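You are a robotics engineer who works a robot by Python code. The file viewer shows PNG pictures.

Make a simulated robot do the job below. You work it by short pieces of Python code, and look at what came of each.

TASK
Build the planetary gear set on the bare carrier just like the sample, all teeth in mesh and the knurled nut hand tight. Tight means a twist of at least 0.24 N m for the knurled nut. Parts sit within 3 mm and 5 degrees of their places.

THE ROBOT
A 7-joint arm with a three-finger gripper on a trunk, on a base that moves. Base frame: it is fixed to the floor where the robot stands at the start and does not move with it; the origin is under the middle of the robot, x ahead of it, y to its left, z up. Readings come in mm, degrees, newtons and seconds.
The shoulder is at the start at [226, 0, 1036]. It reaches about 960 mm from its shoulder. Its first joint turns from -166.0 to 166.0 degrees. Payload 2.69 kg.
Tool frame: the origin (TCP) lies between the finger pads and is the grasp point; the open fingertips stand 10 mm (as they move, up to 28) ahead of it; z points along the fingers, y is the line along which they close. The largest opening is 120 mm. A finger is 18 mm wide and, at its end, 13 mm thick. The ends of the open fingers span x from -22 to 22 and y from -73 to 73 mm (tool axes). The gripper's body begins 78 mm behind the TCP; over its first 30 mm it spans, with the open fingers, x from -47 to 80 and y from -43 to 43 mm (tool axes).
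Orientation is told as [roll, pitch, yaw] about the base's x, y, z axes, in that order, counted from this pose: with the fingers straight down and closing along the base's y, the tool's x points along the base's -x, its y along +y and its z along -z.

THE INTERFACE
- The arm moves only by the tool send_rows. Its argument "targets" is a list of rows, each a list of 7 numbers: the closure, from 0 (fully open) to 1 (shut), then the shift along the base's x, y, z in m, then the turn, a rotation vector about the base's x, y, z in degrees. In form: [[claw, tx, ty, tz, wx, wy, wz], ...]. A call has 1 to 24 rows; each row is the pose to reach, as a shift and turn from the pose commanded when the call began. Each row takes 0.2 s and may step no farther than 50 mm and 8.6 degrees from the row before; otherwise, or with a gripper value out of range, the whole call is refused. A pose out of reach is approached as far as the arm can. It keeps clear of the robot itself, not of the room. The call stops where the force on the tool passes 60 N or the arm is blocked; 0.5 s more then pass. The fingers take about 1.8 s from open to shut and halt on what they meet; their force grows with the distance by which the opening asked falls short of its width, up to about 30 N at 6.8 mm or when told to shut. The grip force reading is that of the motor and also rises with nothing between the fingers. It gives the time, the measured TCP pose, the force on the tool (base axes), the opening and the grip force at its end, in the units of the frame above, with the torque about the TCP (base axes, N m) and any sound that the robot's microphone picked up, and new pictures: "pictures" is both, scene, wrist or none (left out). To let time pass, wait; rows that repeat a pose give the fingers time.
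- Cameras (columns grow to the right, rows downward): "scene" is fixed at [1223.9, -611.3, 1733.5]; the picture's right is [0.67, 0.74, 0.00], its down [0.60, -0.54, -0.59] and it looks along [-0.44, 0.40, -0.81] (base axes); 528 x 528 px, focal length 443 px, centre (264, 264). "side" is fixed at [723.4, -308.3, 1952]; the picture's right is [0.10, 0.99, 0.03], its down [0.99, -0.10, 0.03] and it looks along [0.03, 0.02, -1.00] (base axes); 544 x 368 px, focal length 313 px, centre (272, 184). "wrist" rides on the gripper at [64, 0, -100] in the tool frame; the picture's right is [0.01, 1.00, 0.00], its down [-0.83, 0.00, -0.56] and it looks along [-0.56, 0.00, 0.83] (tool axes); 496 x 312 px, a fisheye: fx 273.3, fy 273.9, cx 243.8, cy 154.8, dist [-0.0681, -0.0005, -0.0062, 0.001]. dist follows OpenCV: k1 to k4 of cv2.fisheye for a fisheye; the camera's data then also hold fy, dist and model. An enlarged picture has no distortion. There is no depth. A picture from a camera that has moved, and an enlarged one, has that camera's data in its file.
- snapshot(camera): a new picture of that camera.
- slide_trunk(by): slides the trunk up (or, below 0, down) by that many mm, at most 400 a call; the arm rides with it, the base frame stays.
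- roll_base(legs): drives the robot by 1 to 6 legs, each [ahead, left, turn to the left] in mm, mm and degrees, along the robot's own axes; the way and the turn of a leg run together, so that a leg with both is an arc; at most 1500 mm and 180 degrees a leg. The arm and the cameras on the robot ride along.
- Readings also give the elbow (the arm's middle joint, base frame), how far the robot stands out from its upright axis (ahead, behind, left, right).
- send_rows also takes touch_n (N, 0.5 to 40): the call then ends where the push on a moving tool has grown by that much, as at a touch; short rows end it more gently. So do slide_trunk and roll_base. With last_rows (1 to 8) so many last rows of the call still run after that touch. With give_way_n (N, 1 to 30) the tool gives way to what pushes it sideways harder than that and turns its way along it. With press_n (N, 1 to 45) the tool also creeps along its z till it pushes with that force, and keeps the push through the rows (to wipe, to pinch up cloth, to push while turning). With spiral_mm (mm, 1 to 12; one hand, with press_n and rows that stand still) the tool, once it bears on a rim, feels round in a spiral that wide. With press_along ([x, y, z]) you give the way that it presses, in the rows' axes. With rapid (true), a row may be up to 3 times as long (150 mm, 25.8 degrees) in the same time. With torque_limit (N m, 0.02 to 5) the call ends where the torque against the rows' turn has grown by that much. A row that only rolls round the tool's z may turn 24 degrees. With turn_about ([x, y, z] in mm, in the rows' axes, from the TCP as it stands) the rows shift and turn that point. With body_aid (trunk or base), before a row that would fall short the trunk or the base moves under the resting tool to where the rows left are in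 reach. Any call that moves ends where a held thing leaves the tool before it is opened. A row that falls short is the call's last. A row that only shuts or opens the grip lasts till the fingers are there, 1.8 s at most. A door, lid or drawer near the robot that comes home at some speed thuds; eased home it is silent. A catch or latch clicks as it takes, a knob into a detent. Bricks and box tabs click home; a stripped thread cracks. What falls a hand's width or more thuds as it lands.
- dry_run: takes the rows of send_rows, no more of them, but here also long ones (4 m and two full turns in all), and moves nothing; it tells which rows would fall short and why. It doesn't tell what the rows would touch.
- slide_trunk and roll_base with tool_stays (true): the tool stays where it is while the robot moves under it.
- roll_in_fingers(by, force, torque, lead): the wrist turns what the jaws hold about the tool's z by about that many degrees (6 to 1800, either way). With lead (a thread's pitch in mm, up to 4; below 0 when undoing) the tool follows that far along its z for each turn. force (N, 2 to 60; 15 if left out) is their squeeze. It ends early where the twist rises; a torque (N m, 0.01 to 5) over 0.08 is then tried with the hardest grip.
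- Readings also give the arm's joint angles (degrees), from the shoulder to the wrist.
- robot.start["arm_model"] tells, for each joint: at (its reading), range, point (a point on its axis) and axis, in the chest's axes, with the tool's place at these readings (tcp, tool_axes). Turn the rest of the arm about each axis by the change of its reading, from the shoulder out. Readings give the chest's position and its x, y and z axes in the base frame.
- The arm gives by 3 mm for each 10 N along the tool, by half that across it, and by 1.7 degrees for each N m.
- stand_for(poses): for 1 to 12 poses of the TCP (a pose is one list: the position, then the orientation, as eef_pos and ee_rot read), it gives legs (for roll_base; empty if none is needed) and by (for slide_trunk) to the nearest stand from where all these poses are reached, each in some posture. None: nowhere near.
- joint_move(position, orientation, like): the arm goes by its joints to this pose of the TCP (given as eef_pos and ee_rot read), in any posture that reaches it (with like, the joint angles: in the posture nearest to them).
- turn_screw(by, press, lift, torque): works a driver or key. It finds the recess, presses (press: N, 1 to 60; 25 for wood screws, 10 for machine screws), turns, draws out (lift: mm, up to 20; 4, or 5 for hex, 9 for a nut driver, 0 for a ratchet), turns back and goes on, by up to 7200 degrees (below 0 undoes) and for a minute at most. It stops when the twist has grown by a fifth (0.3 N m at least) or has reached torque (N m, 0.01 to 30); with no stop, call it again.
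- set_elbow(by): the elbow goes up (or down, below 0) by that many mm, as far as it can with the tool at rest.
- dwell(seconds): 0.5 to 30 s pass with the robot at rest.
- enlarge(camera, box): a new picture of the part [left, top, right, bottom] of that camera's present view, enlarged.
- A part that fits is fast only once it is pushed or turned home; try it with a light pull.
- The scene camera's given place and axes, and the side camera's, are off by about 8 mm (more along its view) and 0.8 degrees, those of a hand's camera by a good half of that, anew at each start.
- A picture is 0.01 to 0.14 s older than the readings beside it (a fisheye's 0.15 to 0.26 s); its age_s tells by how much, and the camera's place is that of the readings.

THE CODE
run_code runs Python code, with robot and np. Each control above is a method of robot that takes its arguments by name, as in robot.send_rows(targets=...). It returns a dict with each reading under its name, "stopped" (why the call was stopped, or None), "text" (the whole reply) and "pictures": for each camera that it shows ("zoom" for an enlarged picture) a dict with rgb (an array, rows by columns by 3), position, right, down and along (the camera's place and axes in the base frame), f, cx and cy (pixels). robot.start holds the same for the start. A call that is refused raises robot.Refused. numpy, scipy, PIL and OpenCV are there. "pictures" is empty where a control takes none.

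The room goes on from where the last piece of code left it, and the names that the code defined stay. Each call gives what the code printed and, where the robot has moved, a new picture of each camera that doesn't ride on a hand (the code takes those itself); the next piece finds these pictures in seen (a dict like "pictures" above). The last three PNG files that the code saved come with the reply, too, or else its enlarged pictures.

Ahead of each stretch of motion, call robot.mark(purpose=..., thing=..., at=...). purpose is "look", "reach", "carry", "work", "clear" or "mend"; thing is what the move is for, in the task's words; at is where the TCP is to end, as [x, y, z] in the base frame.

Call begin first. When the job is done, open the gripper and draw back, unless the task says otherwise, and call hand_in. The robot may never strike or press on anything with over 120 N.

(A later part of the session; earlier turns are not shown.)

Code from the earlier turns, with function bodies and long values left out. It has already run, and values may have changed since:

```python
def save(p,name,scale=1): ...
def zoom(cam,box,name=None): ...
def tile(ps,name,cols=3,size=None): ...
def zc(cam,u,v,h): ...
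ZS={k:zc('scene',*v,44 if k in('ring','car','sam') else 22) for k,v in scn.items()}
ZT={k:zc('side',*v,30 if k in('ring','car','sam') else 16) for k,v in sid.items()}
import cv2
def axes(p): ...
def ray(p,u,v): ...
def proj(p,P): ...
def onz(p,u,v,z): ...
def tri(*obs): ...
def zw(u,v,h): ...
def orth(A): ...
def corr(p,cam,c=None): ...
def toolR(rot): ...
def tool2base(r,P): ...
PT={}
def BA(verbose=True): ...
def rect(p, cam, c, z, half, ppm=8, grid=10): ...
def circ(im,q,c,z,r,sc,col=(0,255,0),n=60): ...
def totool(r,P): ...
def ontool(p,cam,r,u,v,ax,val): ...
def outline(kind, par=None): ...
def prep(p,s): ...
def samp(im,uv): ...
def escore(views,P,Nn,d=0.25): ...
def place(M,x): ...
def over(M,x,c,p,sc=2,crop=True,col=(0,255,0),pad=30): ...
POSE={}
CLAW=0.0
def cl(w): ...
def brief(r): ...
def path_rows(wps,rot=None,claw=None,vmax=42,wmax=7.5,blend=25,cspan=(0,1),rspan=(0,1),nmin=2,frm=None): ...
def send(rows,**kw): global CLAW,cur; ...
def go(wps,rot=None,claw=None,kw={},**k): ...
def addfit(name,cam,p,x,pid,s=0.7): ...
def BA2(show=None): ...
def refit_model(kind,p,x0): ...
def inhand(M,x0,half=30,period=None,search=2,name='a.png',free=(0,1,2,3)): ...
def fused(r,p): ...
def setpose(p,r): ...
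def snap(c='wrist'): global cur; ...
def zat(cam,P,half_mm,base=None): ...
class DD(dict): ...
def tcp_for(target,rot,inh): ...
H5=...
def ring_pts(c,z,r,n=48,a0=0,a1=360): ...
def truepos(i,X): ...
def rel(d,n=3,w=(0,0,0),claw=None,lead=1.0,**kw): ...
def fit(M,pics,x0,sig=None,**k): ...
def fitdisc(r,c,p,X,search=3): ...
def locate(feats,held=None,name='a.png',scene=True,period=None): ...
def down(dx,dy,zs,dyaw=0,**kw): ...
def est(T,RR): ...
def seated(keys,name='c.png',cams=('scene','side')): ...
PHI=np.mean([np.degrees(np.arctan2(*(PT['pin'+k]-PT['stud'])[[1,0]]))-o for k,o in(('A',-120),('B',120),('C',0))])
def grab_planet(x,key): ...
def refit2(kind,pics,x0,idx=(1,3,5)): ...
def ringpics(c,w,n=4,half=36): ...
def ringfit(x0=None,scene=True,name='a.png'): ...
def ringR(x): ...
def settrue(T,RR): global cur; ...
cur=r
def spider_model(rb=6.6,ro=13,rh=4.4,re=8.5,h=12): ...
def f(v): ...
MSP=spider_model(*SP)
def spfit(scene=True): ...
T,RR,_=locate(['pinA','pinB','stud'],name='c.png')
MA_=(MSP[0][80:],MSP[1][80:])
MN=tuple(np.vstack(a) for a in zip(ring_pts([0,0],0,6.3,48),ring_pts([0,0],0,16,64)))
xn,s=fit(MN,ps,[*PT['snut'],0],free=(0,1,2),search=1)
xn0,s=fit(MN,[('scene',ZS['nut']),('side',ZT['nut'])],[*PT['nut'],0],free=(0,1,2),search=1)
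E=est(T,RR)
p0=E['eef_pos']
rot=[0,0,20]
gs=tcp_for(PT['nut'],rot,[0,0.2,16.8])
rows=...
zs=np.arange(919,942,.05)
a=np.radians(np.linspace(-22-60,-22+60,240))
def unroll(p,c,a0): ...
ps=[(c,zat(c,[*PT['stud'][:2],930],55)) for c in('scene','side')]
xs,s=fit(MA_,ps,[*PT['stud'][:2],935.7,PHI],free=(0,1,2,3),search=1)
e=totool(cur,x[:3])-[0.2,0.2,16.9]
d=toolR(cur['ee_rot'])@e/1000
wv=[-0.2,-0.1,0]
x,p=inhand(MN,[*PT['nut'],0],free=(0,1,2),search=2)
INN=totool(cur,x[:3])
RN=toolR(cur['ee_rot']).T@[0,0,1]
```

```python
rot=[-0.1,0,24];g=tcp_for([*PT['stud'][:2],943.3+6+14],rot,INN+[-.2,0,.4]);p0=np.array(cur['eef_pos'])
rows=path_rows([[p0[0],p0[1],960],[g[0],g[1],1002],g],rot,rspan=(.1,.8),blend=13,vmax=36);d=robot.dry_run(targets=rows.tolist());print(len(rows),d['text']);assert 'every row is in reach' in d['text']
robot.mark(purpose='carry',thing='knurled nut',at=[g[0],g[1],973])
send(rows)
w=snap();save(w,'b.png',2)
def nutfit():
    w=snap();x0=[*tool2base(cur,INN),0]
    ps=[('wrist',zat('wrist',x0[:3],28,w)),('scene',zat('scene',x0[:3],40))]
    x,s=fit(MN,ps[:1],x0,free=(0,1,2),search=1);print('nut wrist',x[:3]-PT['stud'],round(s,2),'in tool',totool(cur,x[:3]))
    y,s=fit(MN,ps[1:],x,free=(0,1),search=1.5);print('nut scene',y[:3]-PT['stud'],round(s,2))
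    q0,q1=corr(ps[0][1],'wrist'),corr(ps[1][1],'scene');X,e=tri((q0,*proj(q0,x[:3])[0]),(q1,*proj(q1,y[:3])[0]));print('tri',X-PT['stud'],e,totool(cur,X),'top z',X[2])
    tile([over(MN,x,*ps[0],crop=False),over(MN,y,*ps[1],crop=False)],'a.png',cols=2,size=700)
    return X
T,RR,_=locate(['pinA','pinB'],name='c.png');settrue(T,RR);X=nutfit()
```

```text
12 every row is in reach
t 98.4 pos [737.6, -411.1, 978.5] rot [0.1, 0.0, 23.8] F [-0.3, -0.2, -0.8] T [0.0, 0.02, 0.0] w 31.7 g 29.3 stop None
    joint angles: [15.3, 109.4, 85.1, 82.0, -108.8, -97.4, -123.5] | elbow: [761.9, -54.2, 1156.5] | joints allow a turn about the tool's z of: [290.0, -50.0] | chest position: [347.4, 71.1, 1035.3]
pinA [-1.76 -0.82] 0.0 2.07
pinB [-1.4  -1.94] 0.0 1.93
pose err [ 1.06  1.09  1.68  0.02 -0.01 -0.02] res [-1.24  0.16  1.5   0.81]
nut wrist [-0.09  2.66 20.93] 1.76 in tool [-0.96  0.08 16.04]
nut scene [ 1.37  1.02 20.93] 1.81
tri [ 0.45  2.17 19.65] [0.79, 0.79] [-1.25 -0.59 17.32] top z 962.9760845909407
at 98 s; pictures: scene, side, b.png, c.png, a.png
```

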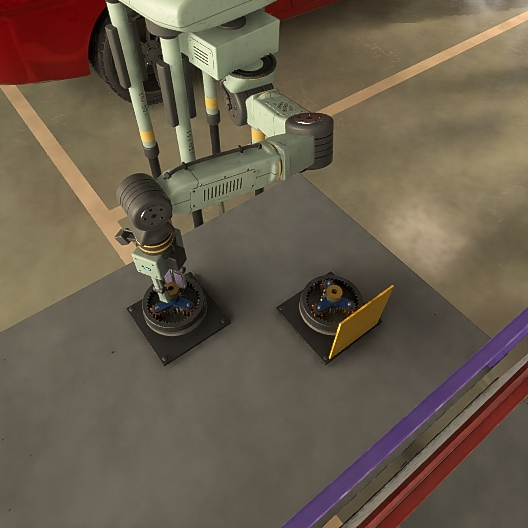

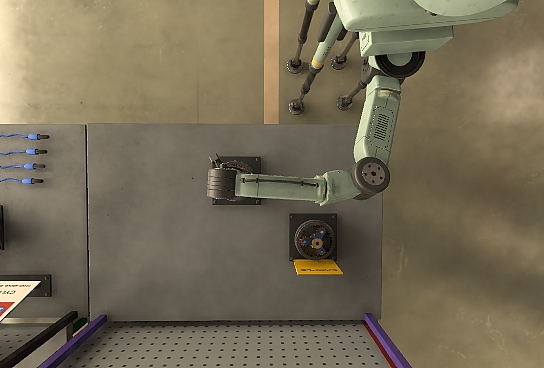

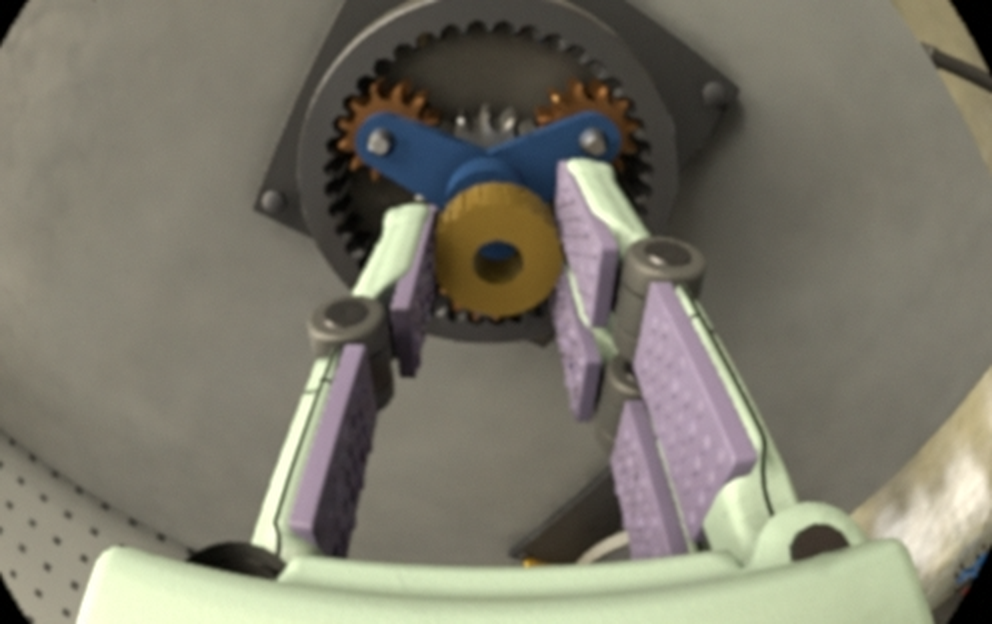

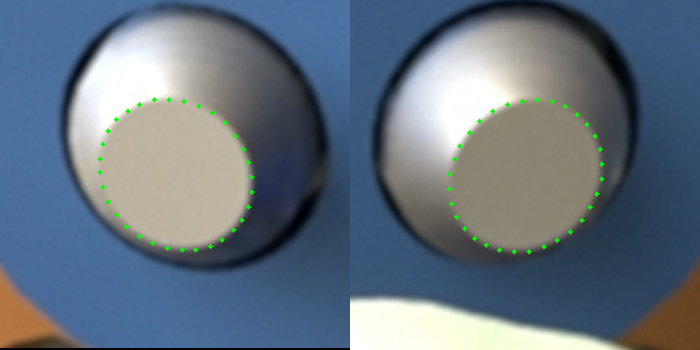

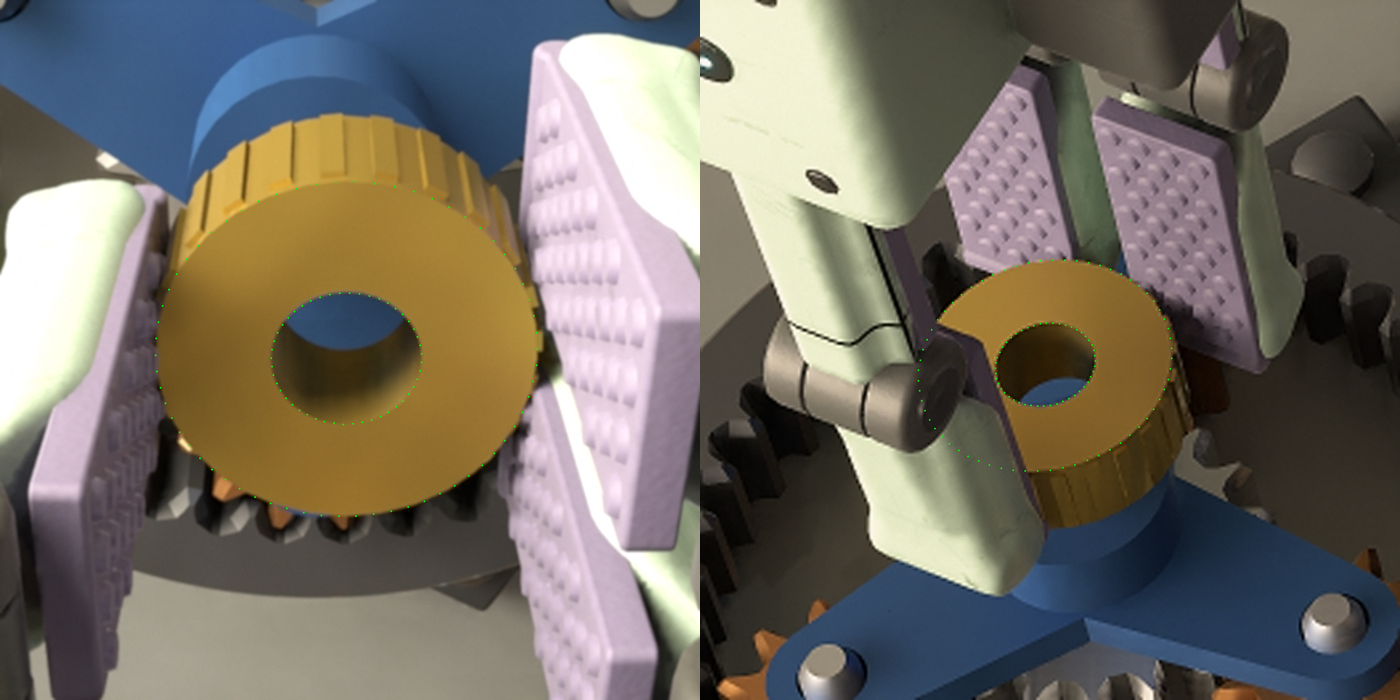

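```python
INN=np.array([-1.2,0.1,16.6])
rel([-0.3,-1.5,-3],2,w=(-0.1,0,0),lead=.5,touch_n=5)
T,RR,_=locate(['pinA','pinB'],name='c.png');settrue(T,RR);X=nutfit();print(cur['ee_rot'])
```

```text
t 99.2 pos [738.2, -412.7, 976.9] rot [0.1, 0.0, 23.9] F [0.6, 0.2, -0.2] T [-0.06, 0.01, 0.01] w 31.7 g 29.7 stop None
    joint angles: [15.6, 109.1, 85.3, 81.7, -108.5, -97.2, -123.5] | elbow: [763.4, -57.0, 1157.4] | joints allow a turn about the tool's z of: [290.0, -50.0] | chest position: [347.3, 71.2, 1035.3]
pinA [ 0.58 -0.14] 0.0 2.04
pinB [0.11 0.3 ] 0.0 1.82
pose err [-0.1   0.02 -0.77  0.01  0.   -0.03] res [ 0.8  -0.75 -0.78  0.52]
nut wrist [-0.83 -0.71 16.65] 1.69 in tool [-0.97  0.11 16.06]
nut scene [ 0.3  -1.   16.65] 1.87
tri [-0.35 -0.6  15.65] [0.14, 0.14] [-1.45  0.02 17.06] top z 958.9730941478673
[ 0.09 -0.01 23.85]
at 99 s; pictures: scene, side, c.png, a.png
```

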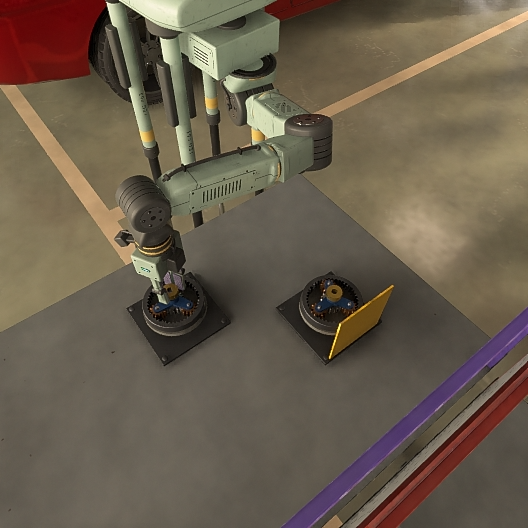

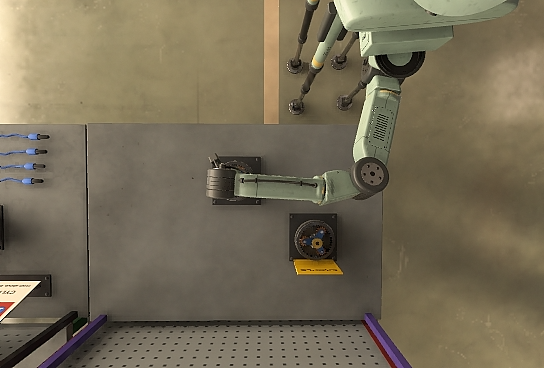

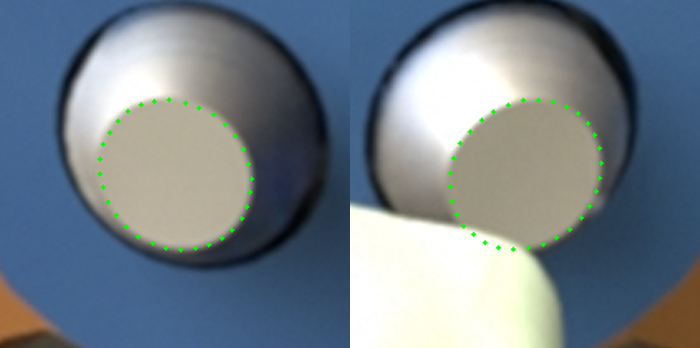

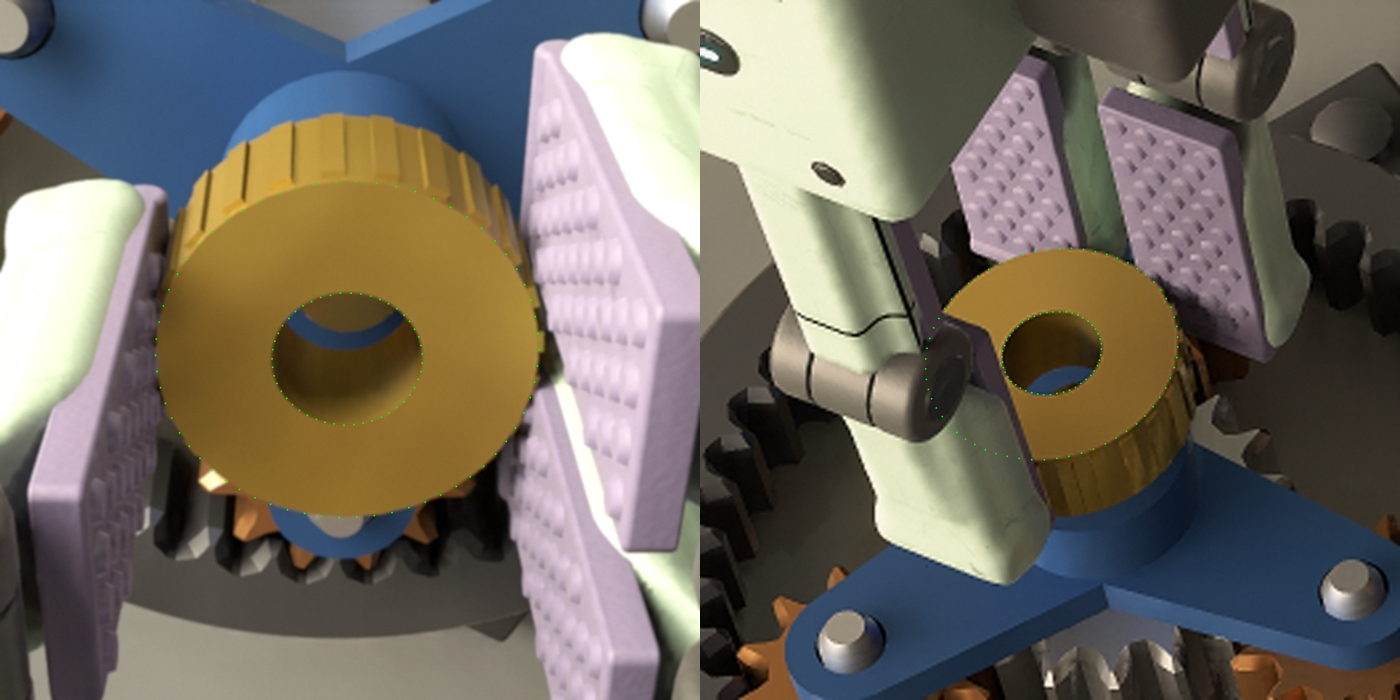

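```python
INN=np.array([-1.4,0.1,17.0])
down(0.3,0.5,[1,2,3,4,5,6,7,8],touch_n=5)
T,RR,_=locate(['pinA','pinB'],name='c.png');settrue(T,RR);X=nutfit();print(cur['ee_rot'])
```

```text
t 101.0 pos [738.1, -411.8, 973.0] rot [0.1, 0.0, 23.9] F [2.1, 2.1, 0.2] T [0.03, -0.02, 0.01] w 31.7 g 29.6 stop stopped in row 6: the force on the tool changed by as much as was asked; the commanded pose now lies on the row's line, as far along as the tool got
    joint angles: [15.5, 108.8, 85.4, 82.0, -108.1, -97.0, -123.6] | elbow: [762.1, -58.3, 1153.5] | joints allow a turn about the tool's z of: [290.0, -50.0] | chest position: [347.4, 71.4, 1035.3] | stopped in row 6: the force on the tool changed by as much as was asked; the commanded pose now lies on the row's line, as far along as the tool got
pinA [-0.1  -0.05] 0.0 2.1
pinB [-0.65  0.48] 0.0 1.69
pose err [ 0.61 -0.1  -0.83  0.01 -0.01 -0.03] res [ 0.93 -0.74 -1.1   0.73]
nut wrist [-0.29 -0.1  12.32] 1.64 in tool [-0.97  0.17 16.32]
nut scene [ 0.5  -0.08 12.32] 1.85
tri [ 0.06  0.09 11.61] [0.01, 0.01] [-1.37  0.2  17.03] top z 954.9341698651855
[ 0.04  0.01 23.84]
at 101 s; pictures: scene, side, c.png, a.png
```

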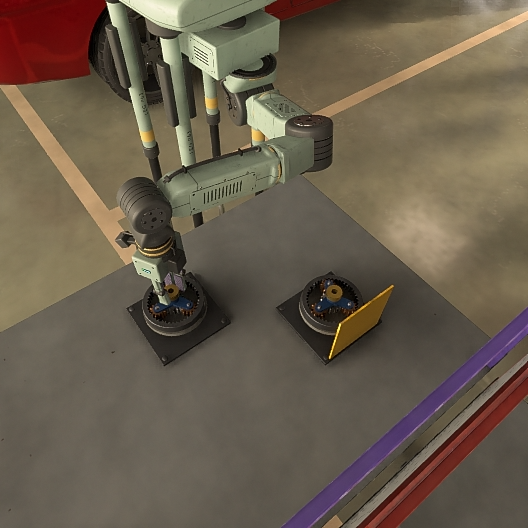

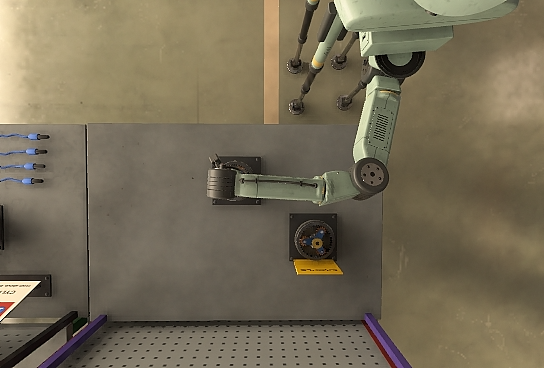

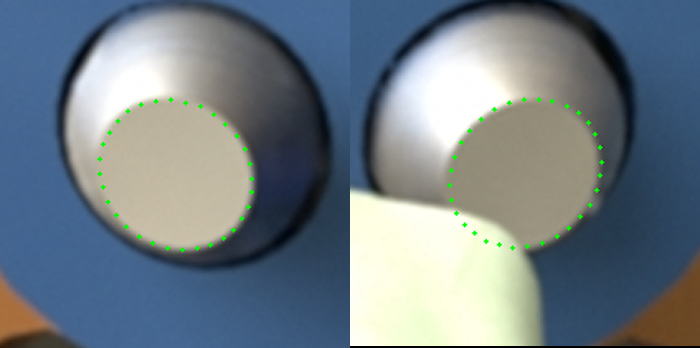

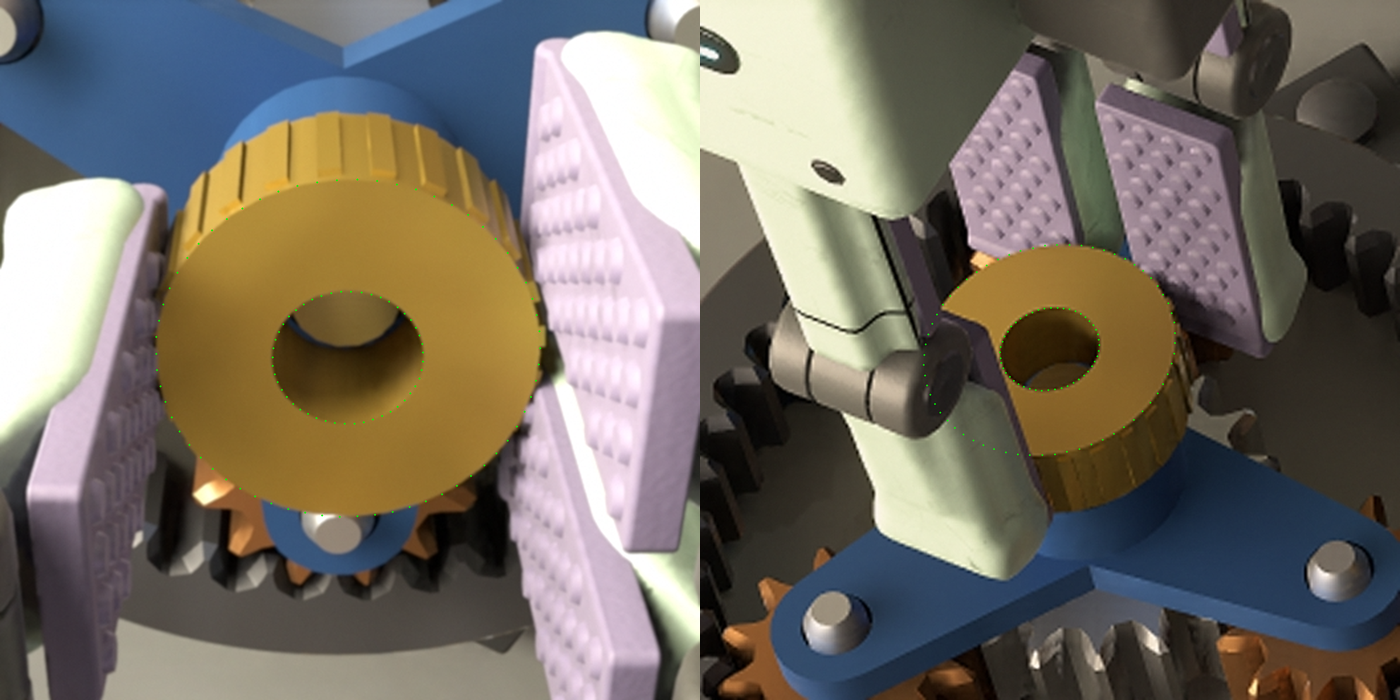

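```python
robot.mark(purpose='work',thing='knurled nut',at=[739.7,-412.1,967])
ta=(tool2base(cur,[-1.2,0.15,17])-cur['eef_pos']).tolist()
angs=[8,20,36]+list(range(56,277,20))+[284]
rows=[[1,0.0003,0.0003,0,0,0,-a] for a in angs]
print(robot.dry_run(targets=rows)['text'])
try:
    send(rows,press_n=4,torque_limit=0.18,turn_about=ta)
except robot.Refused as ex:
    print('refused',ex)
w=snap();save(w,'b.png',2);X=nutfit()
```

```text
every row is in reach
t 104.6 pos [740.5, -412.7, 972.2] rot [0.1, 0.2, 99.8] F [2.3, 2.2, 2.0] T [-0.01, 0.0, 0.03] w 31.1 g 30.0 stop None
    joint angles: [19.3, 92.7, 67.1, 82.1, -89.6, -112.9, 158.0] | elbow: [776.0, -83.1, 1066.6] | joints allow a turn about the tool's z of: [10.0, -330.0] | chest position: [347.3, 71.5, 1035.3]
nut wrist [ 0.79 -0.44 13.15] 1.8 in tool [-0.67  0.13 15.92]
nut scene [ 1.89 -0.65 13.15] 1.34
tri [ 0.78 -0.01 11.74] [0.32, 0.32] [-1.1   0.07 17.33] top z 955.0652667440916
at 105 s; pictures: scene, side, b.png, a.png
```

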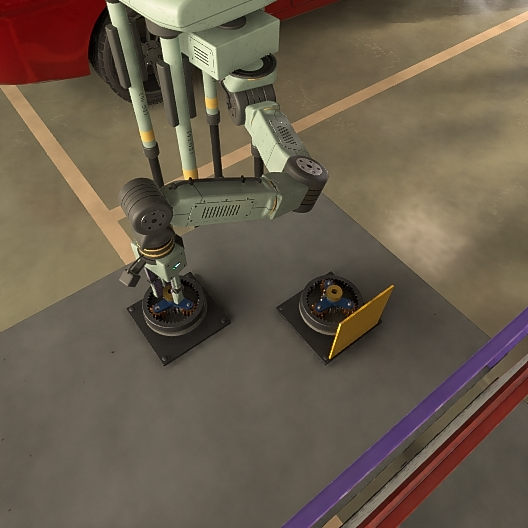

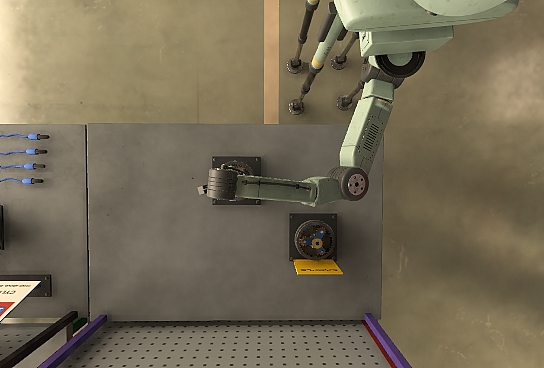

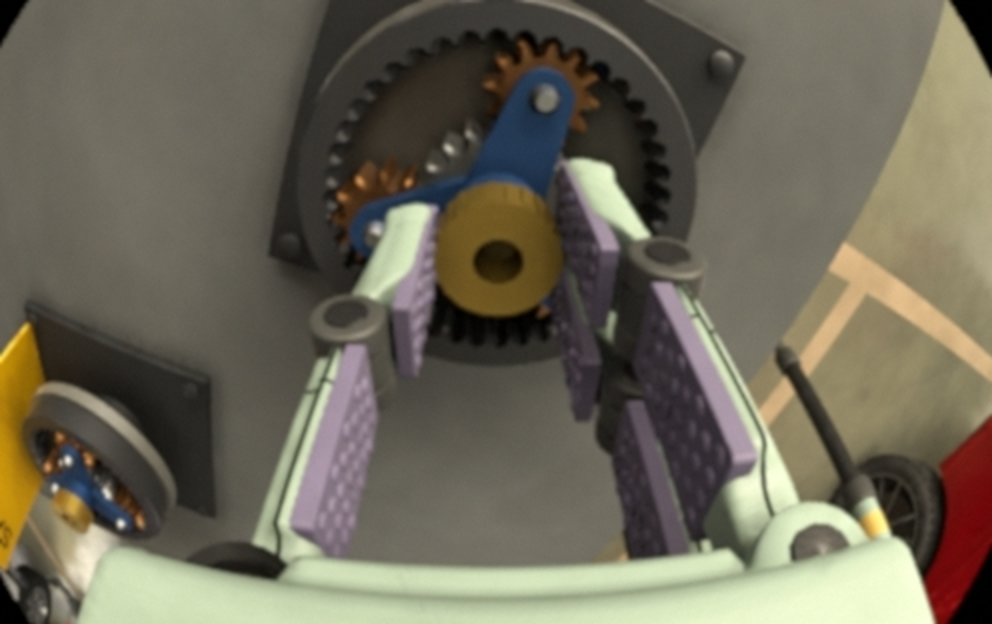

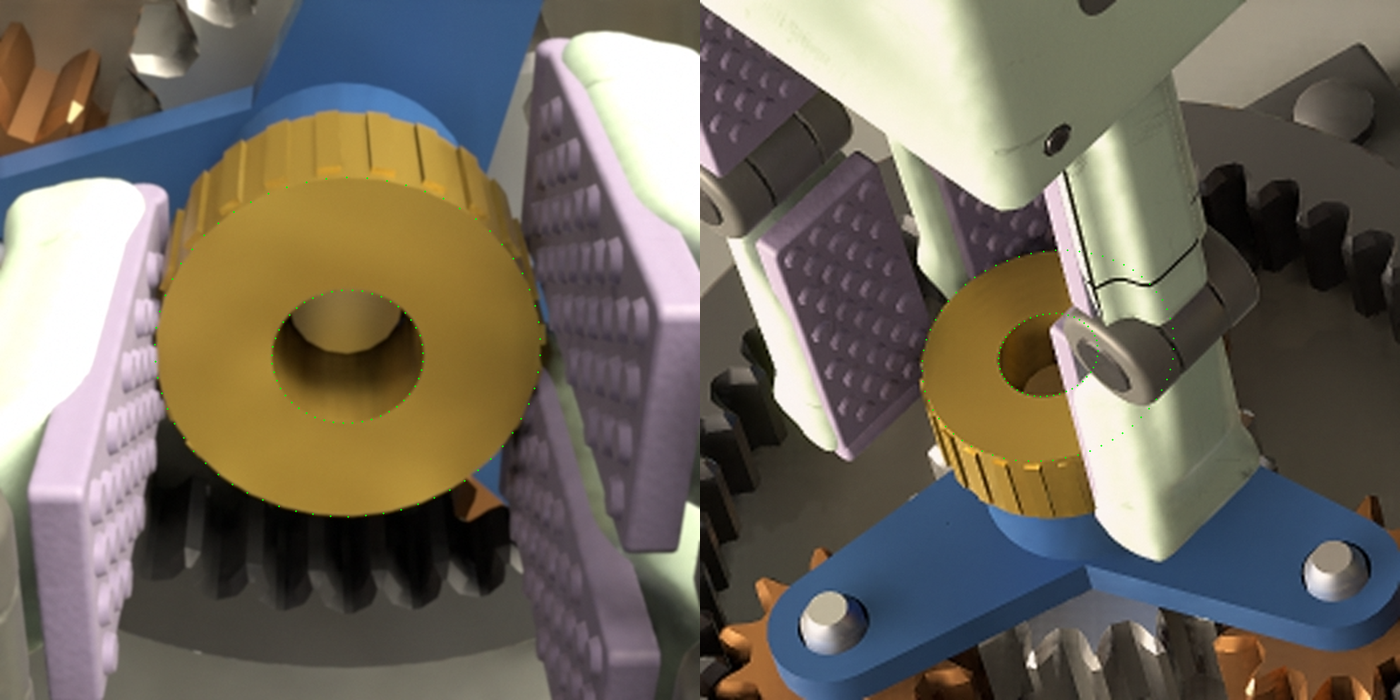

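```python
def nutz(name='a.png'):
    w=snap();x0=np.array([*PT['stud'][:2],NZ,0]);p=zat('scene',x0[:3],40)
    y,s=fit(MN,[('scene',p)],x0,free=(0,1),search=1.5);q=corr(p,'scene');o,d=ray(q,*proj(q,y[:3])[0])
    t=(PT['stud'][:2]+[.06,.09]-o[:2])@d[:2]/(d[:2]@d[:2]);P=o+t*d
    pw=zat('wrist',P,28,w);x,s2=fit(MN,[('wrist',pw)],[*P,0],free=(0,1,2),search=2)
    print('nut top z',round(P[2],2),'miss',P[:2]-PT['stud'][:2],round(s,2),'| in tool',totool(cur,x[:3]),round(s2,2))
    tile([over(MN,x,'wrist',pw,crop=False),over(MN,y,'scene',p,crop=False)],name,cols=2,size=700)
    return P[2],totool(cur,x[:3])
def sweep(total):
    n=int(np.ceil((total-46)/22));return np.cumsum([8,15]+[(total-46)/n]*n+[15,8])
def regrip(total,shift,claw=1):
    s=np.array(shift)/1000
    return send([[cl(40),0,0,0,0,0,0]]+[[cl(40),*s,0,0,a] for a in sweep(total)]+([[claw,*s,0,0,total]] if claw else []))
NZ=953.5;NZ,it=nutz()
sh=toolR(cur['ee_rot'])@[-1.0,0,0]+[.3,.3,0];sh[2]=0
regrip(316,sh)
NZ,it=nutz('b.png')
```

```text
nut top z 953.56 miss [0.04 0.03] 1.36 | in tool [-0.73  0.16 16.  ] 1.81
t 109.9 pos [739.9, -411.2, 971.1] rot [0.2, 0.3, 55.7] F [0.1, -0.4, -0.1] T [0.02, 0.0, 0.07] w 31.1 g 29.8 stop None
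    joint angles: [15.1, 112.7, 90.2, 82.0, -112.9, -92.8, -153.8] | elbow: [757.9, -53.0, 1173.8] | joints allow a turn about the tool's z of: [330.0, -20.0] | chest position: [347.3, 71.2, 1035.3]
nut top z 953.56 miss [0.09 0.15] 1.11 | in tool [-0.5   0.19 14.93] 1.74
at 110 s; pictures: scene, side, a.png, b.png
```

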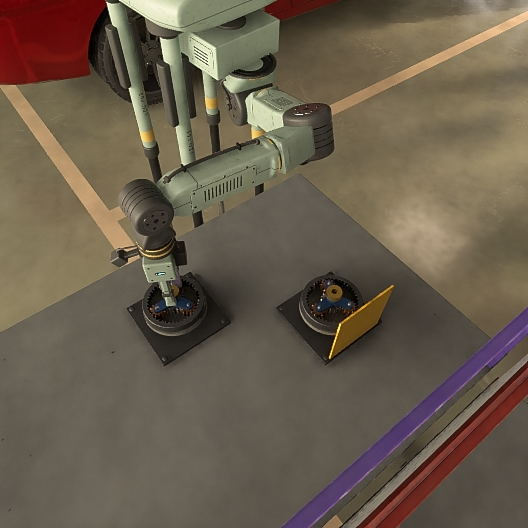

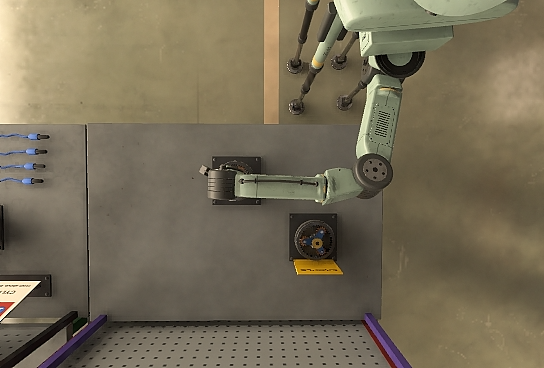

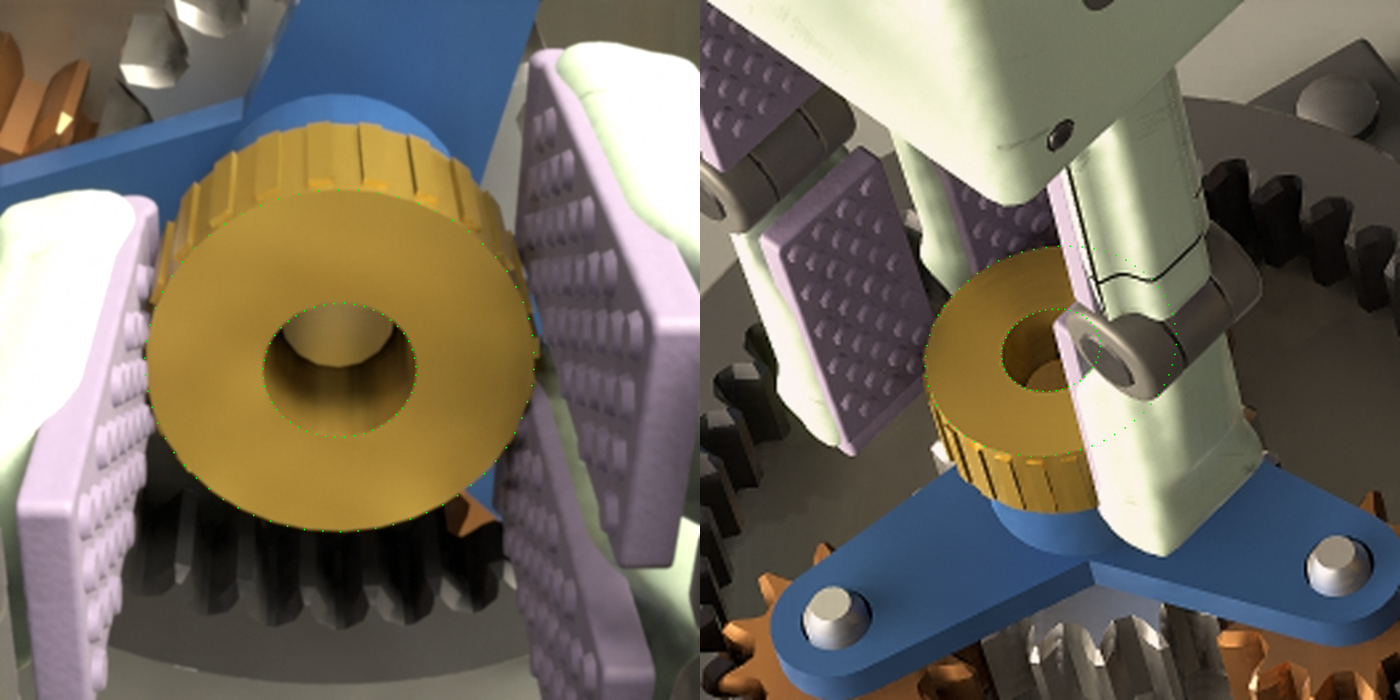

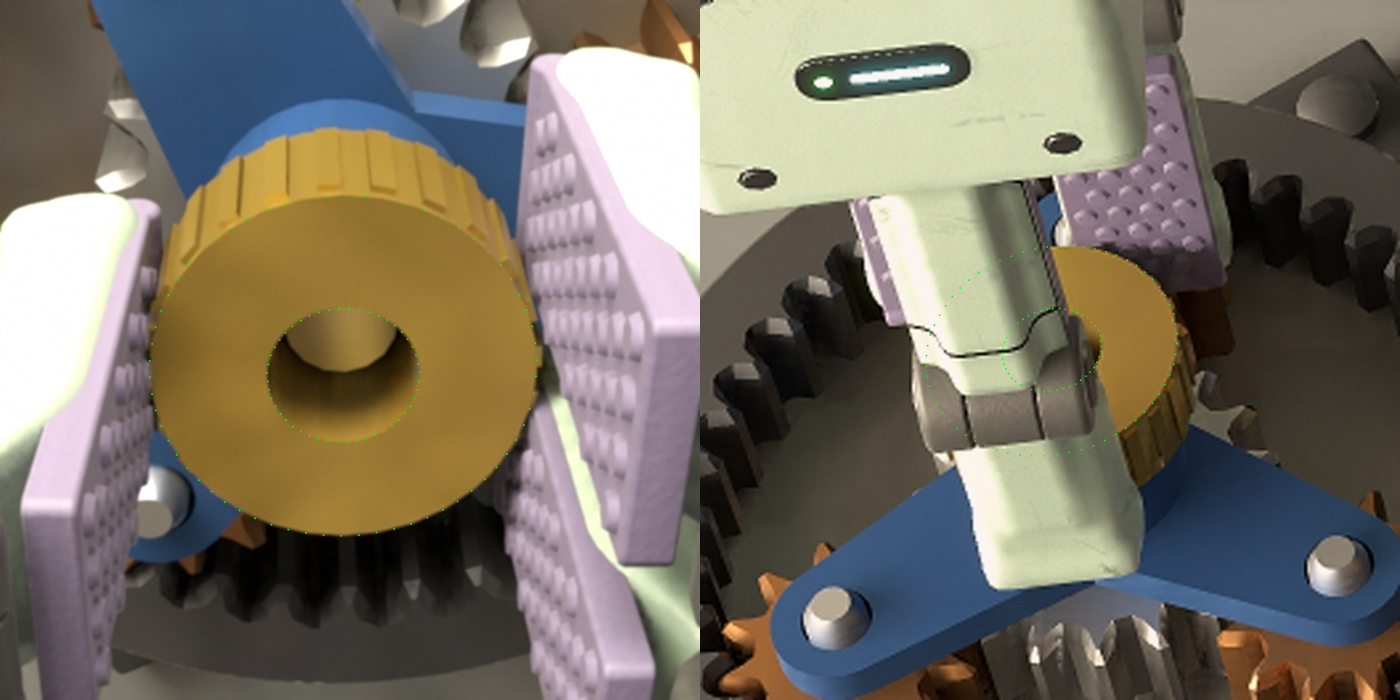

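```python
ta=(tool2base(cur,[-0.6,0.15,15])-cur['eef_pos']).tolist()
send([[1,0,0,0,0,0,-a] for a in sweep(316)],press_n=3,torque_limit=0.18,turn_about=ta)
NZ-=1.54;NZ,it=nutz()
p=zat('scene',[966.6,-163.2,940],50)
ys,s=fit(MA_,[('scene',ZS['sam'])],[966.67,-163.01,935.7,24.16]);yn,s=fit(MN,[('scene',ZS['sam'])],[966.64,-163.28,950.5,0],free=(0,1))
q=corr(ZS['sam'],'scene');o,d=ray(q,*proj(q,yn[:3])[0]);t=(ys[:2]-o[:2])@d[:2]/(d[:2]@d[:2]);print('sample',ys,o+t*d)
```

```text
t 113.9 pos [740.6, -412.4, 968.9] rot [0.2, 0.3, 99.7] F [-0.1, -1.4, 1.1] T [0.03, 0.04, -0.01] w 31.1 g 29.6 stop None
    joint angles: [19.0, 92.5, 67.3, 82.4, -89.7, -112.5, 158.1] | elbow: [774.3, -79.5, 1065.2] | joints allow a turn about the tool's z of: [10.0, -330.0] | chest position: [347.2, 71.3, 1035.3]
nut top z 952.0 miss [0.06 0.09] 1.33 | in tool [-0.44  0.19 14.75] 1.76
sample [ 966.66 -162.96  935.7    24.16] [ 966.53 -163.04  950.14]
at 114 s; pictures: scene, side, a.png
```

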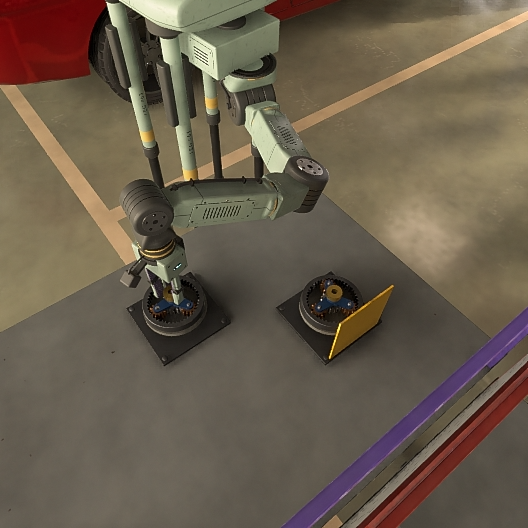

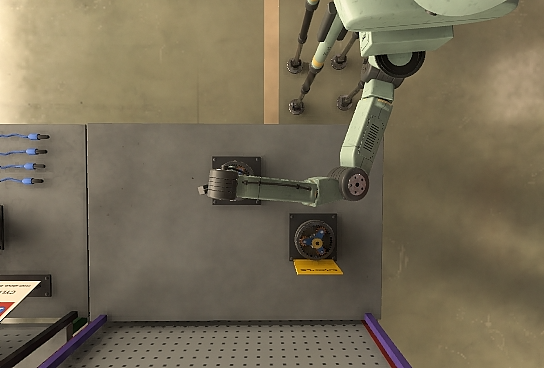

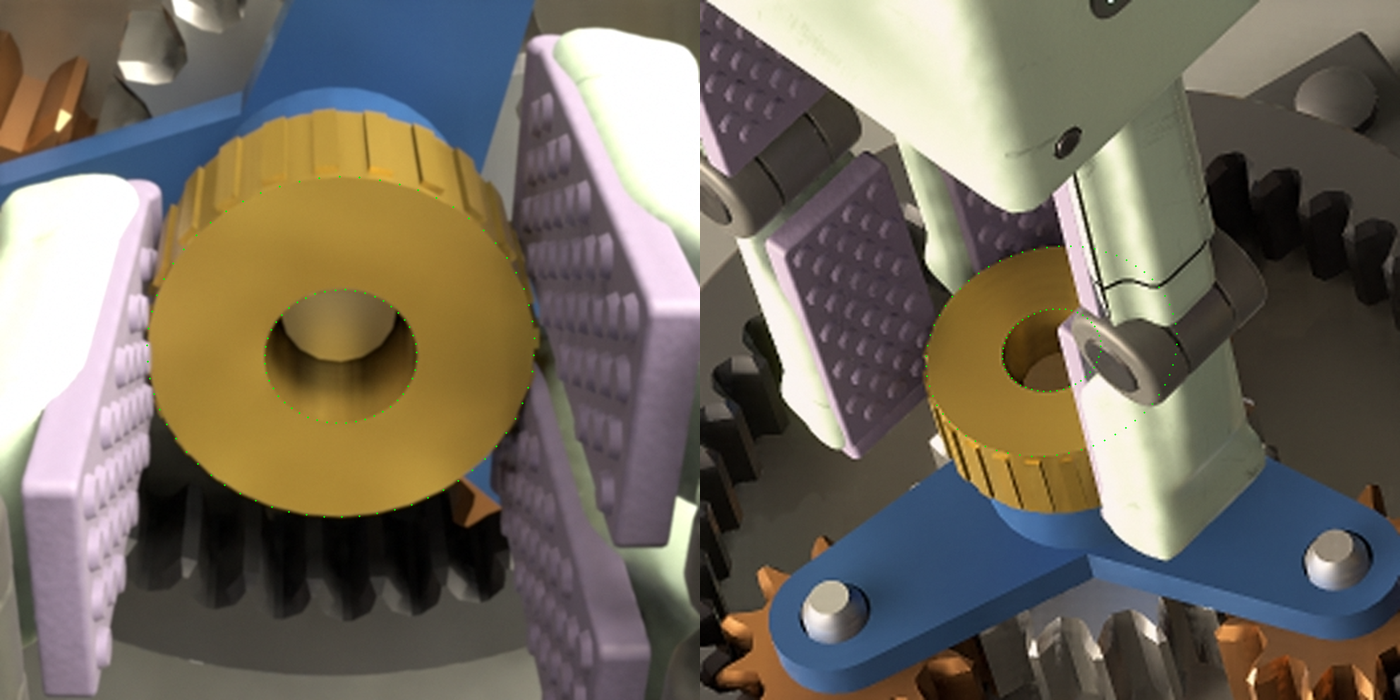

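```python
sh=toolR(cur['ee_rot'])@[-0.5,0,0]+[0,-.15,0];sh[2]=0.3
regrip(316,sh)
NZ,it=nutz('b.png');assert np.hypot(*it[:2])<2
ta=(tool2base(cur,[it[0]-.1,0.15,15])-cur['eef_pos']).tolist()
send([[1,0,0,0,0,0,-a] for a in sweep(316)],press_n=3,torque_limit=0.15,turn_about=ta)
NZ-=1.54;NZ,it=nutz()
```

```text
t 118.8 pos [740.5, -412.3, 968.6] rot [0.4, 0.0, 55.9] F [-1.3, 1.0, 0.5] T [0.05, -0.02, -0.06] w 31.1 g 26.6 stop None
    joint angles: [15.1, 110.9, 88.5, 82.2, -110.9, -94.3, -154.5] | elbow: [764.0, -53.1, 1164.1] | joints allow a turn about the tool's z of: [330.0, -20.0] | chest position: [347.2, 71.3, 1035.5]
nut top z 951.82 miss [0.1  0.18] 1.07 | in tool [ 0.5   0.22 14.29] 1.74
t 122.7 pos [740.8, -411.9, 968.1] rot [0.3, 0.2, 99.7] F [0.8, -0.3, 2.8] T [-0.02, 0.0, 0.05] w 31.1 g 30.4 stop None
    joint angles: [18.9, 92.1, 67.2, 82.7, -89.4, -112.7, 157.9] | elbow: [776.4, -80.3, 1061.2] | joints allow a turn about the tool's z of: [10.0, -330.0] | chest position: [347.2, 71.3, 1035.5]
nut top z 950.45 miss [0.07 0.11] 1.34 | in tool [ 0.54  0.26 14.25] 1.79
at 123 s; pictures: scene, side, b.png, a.png
```

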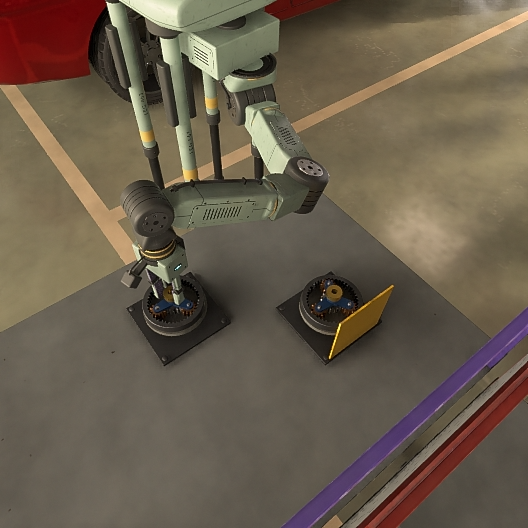

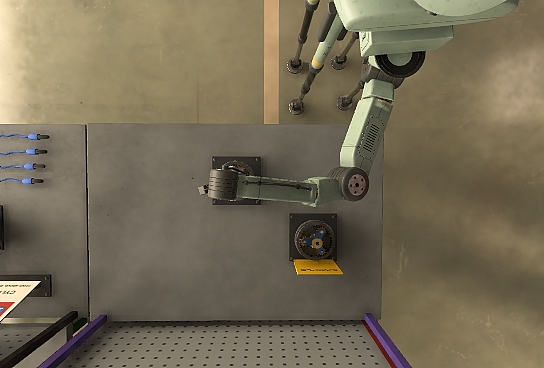

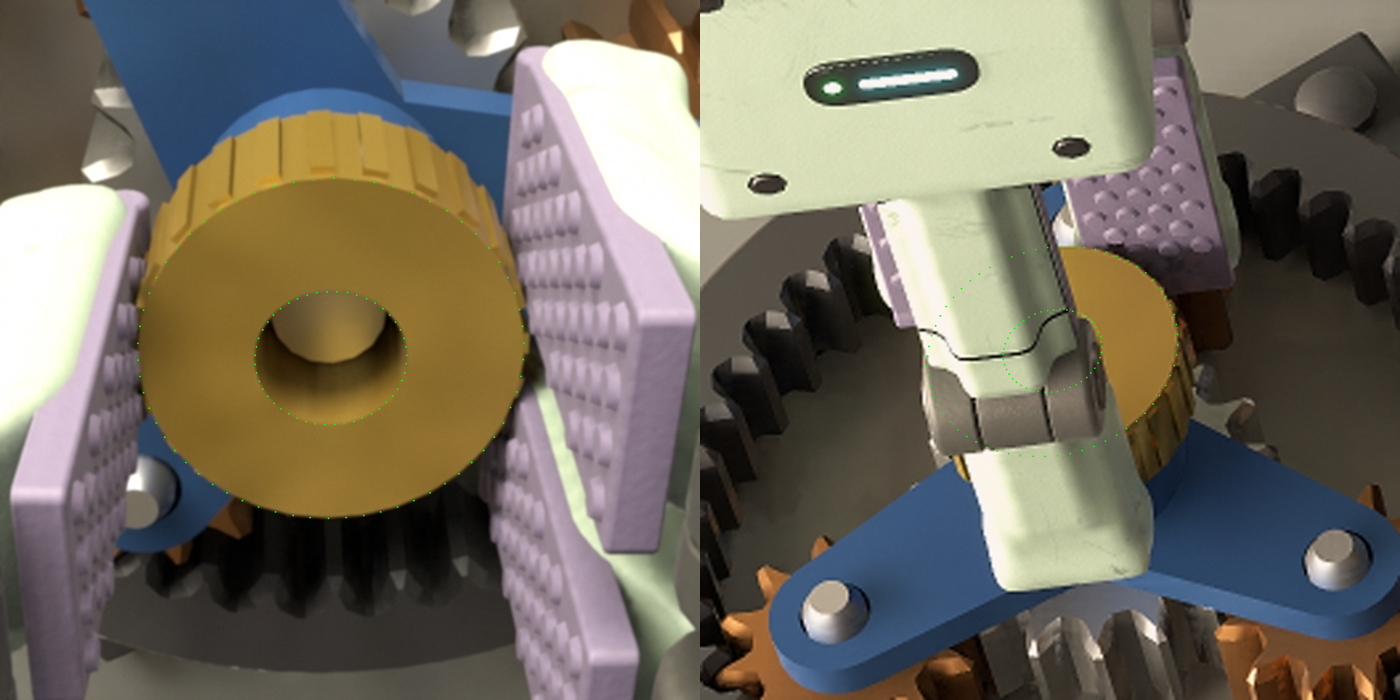

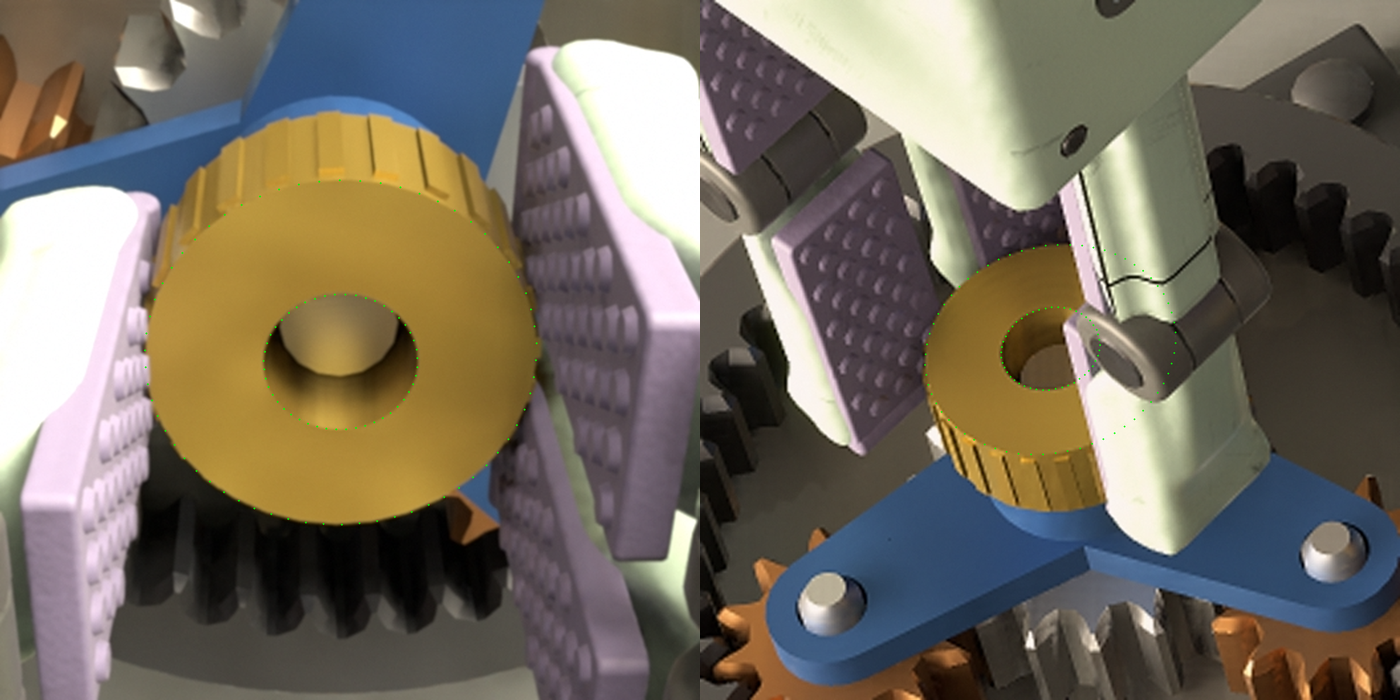

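```python
sh=toolR(cur['ee_rot'])@[0.3,0.1,0];sh[2]=0.8
regrip(260,sh,claw=cl(27.5))
NZ,it=nutz('b.png');assert np.hypot(*it[:2])<2
ta=(tool2base(cur,[it[0]-.1,0.15,15])-cur['eef_pos']).tolist()
send([[CLAW,0,0,0,0,0,-a] for a in np.cumsum([8,12,12,12,10,8]+[6]*18)],press_n=3,torque_limit=0.12,turn_about=ta)
NZ-=.5;NZ,it=nutz()
```

```text
t 127.4 pos [740.2, -411.8, 967.0] rot [0.2, 0.3, 0.0] F [0.2, -0.1, -0.1] T [-0.04, 0.03, -0.02] w 31.1 g 14.5 stop None
    joint angles: [15.2, 110.2, 88.0, 82.3, -110.2, -94.6, -99.0] | elbow: [764.6, -55.3, 1161.5] | joints allow a turn about the tool's z of: [270.0, -80.0] | chest position: [348.2, 71.9, 1036.9]
nut top z 950.46 miss [0.07 0.12] 1.89 | in tool [-0.05  0.36 14.15] 1.77
t 132.9 pos [740.2, -409.8, 964.9] rot [0.1, 0.3, -166.5] F [0.2, -0.3, -0.6] T [-0.03, 0.0, -0.06] w 31.1 g 14.9 stop stopped in row 24: the torque grew by the amount asked; the commanded pose is now the measured one
    joint angles: [17.1, 96.8, 73.0, 83.2, -94.6, -107.6, 64.1] | elbow: [777.3, -69.7, 1089.5] | joints allow a turn about the tool's z of: [100.0, -240.0] | chest position: [348.2, 71.9, 1036.9] | stopped in row 24: the torque grew by the amount asked; the commanded pose is now the measured one
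nut top z 949.64 miss [0.06 0.08] 1.53 | in tool [ 0.03  0.45 13.81] 2.3
at 133 s; pictures: scene, side, b.png, a.png
```

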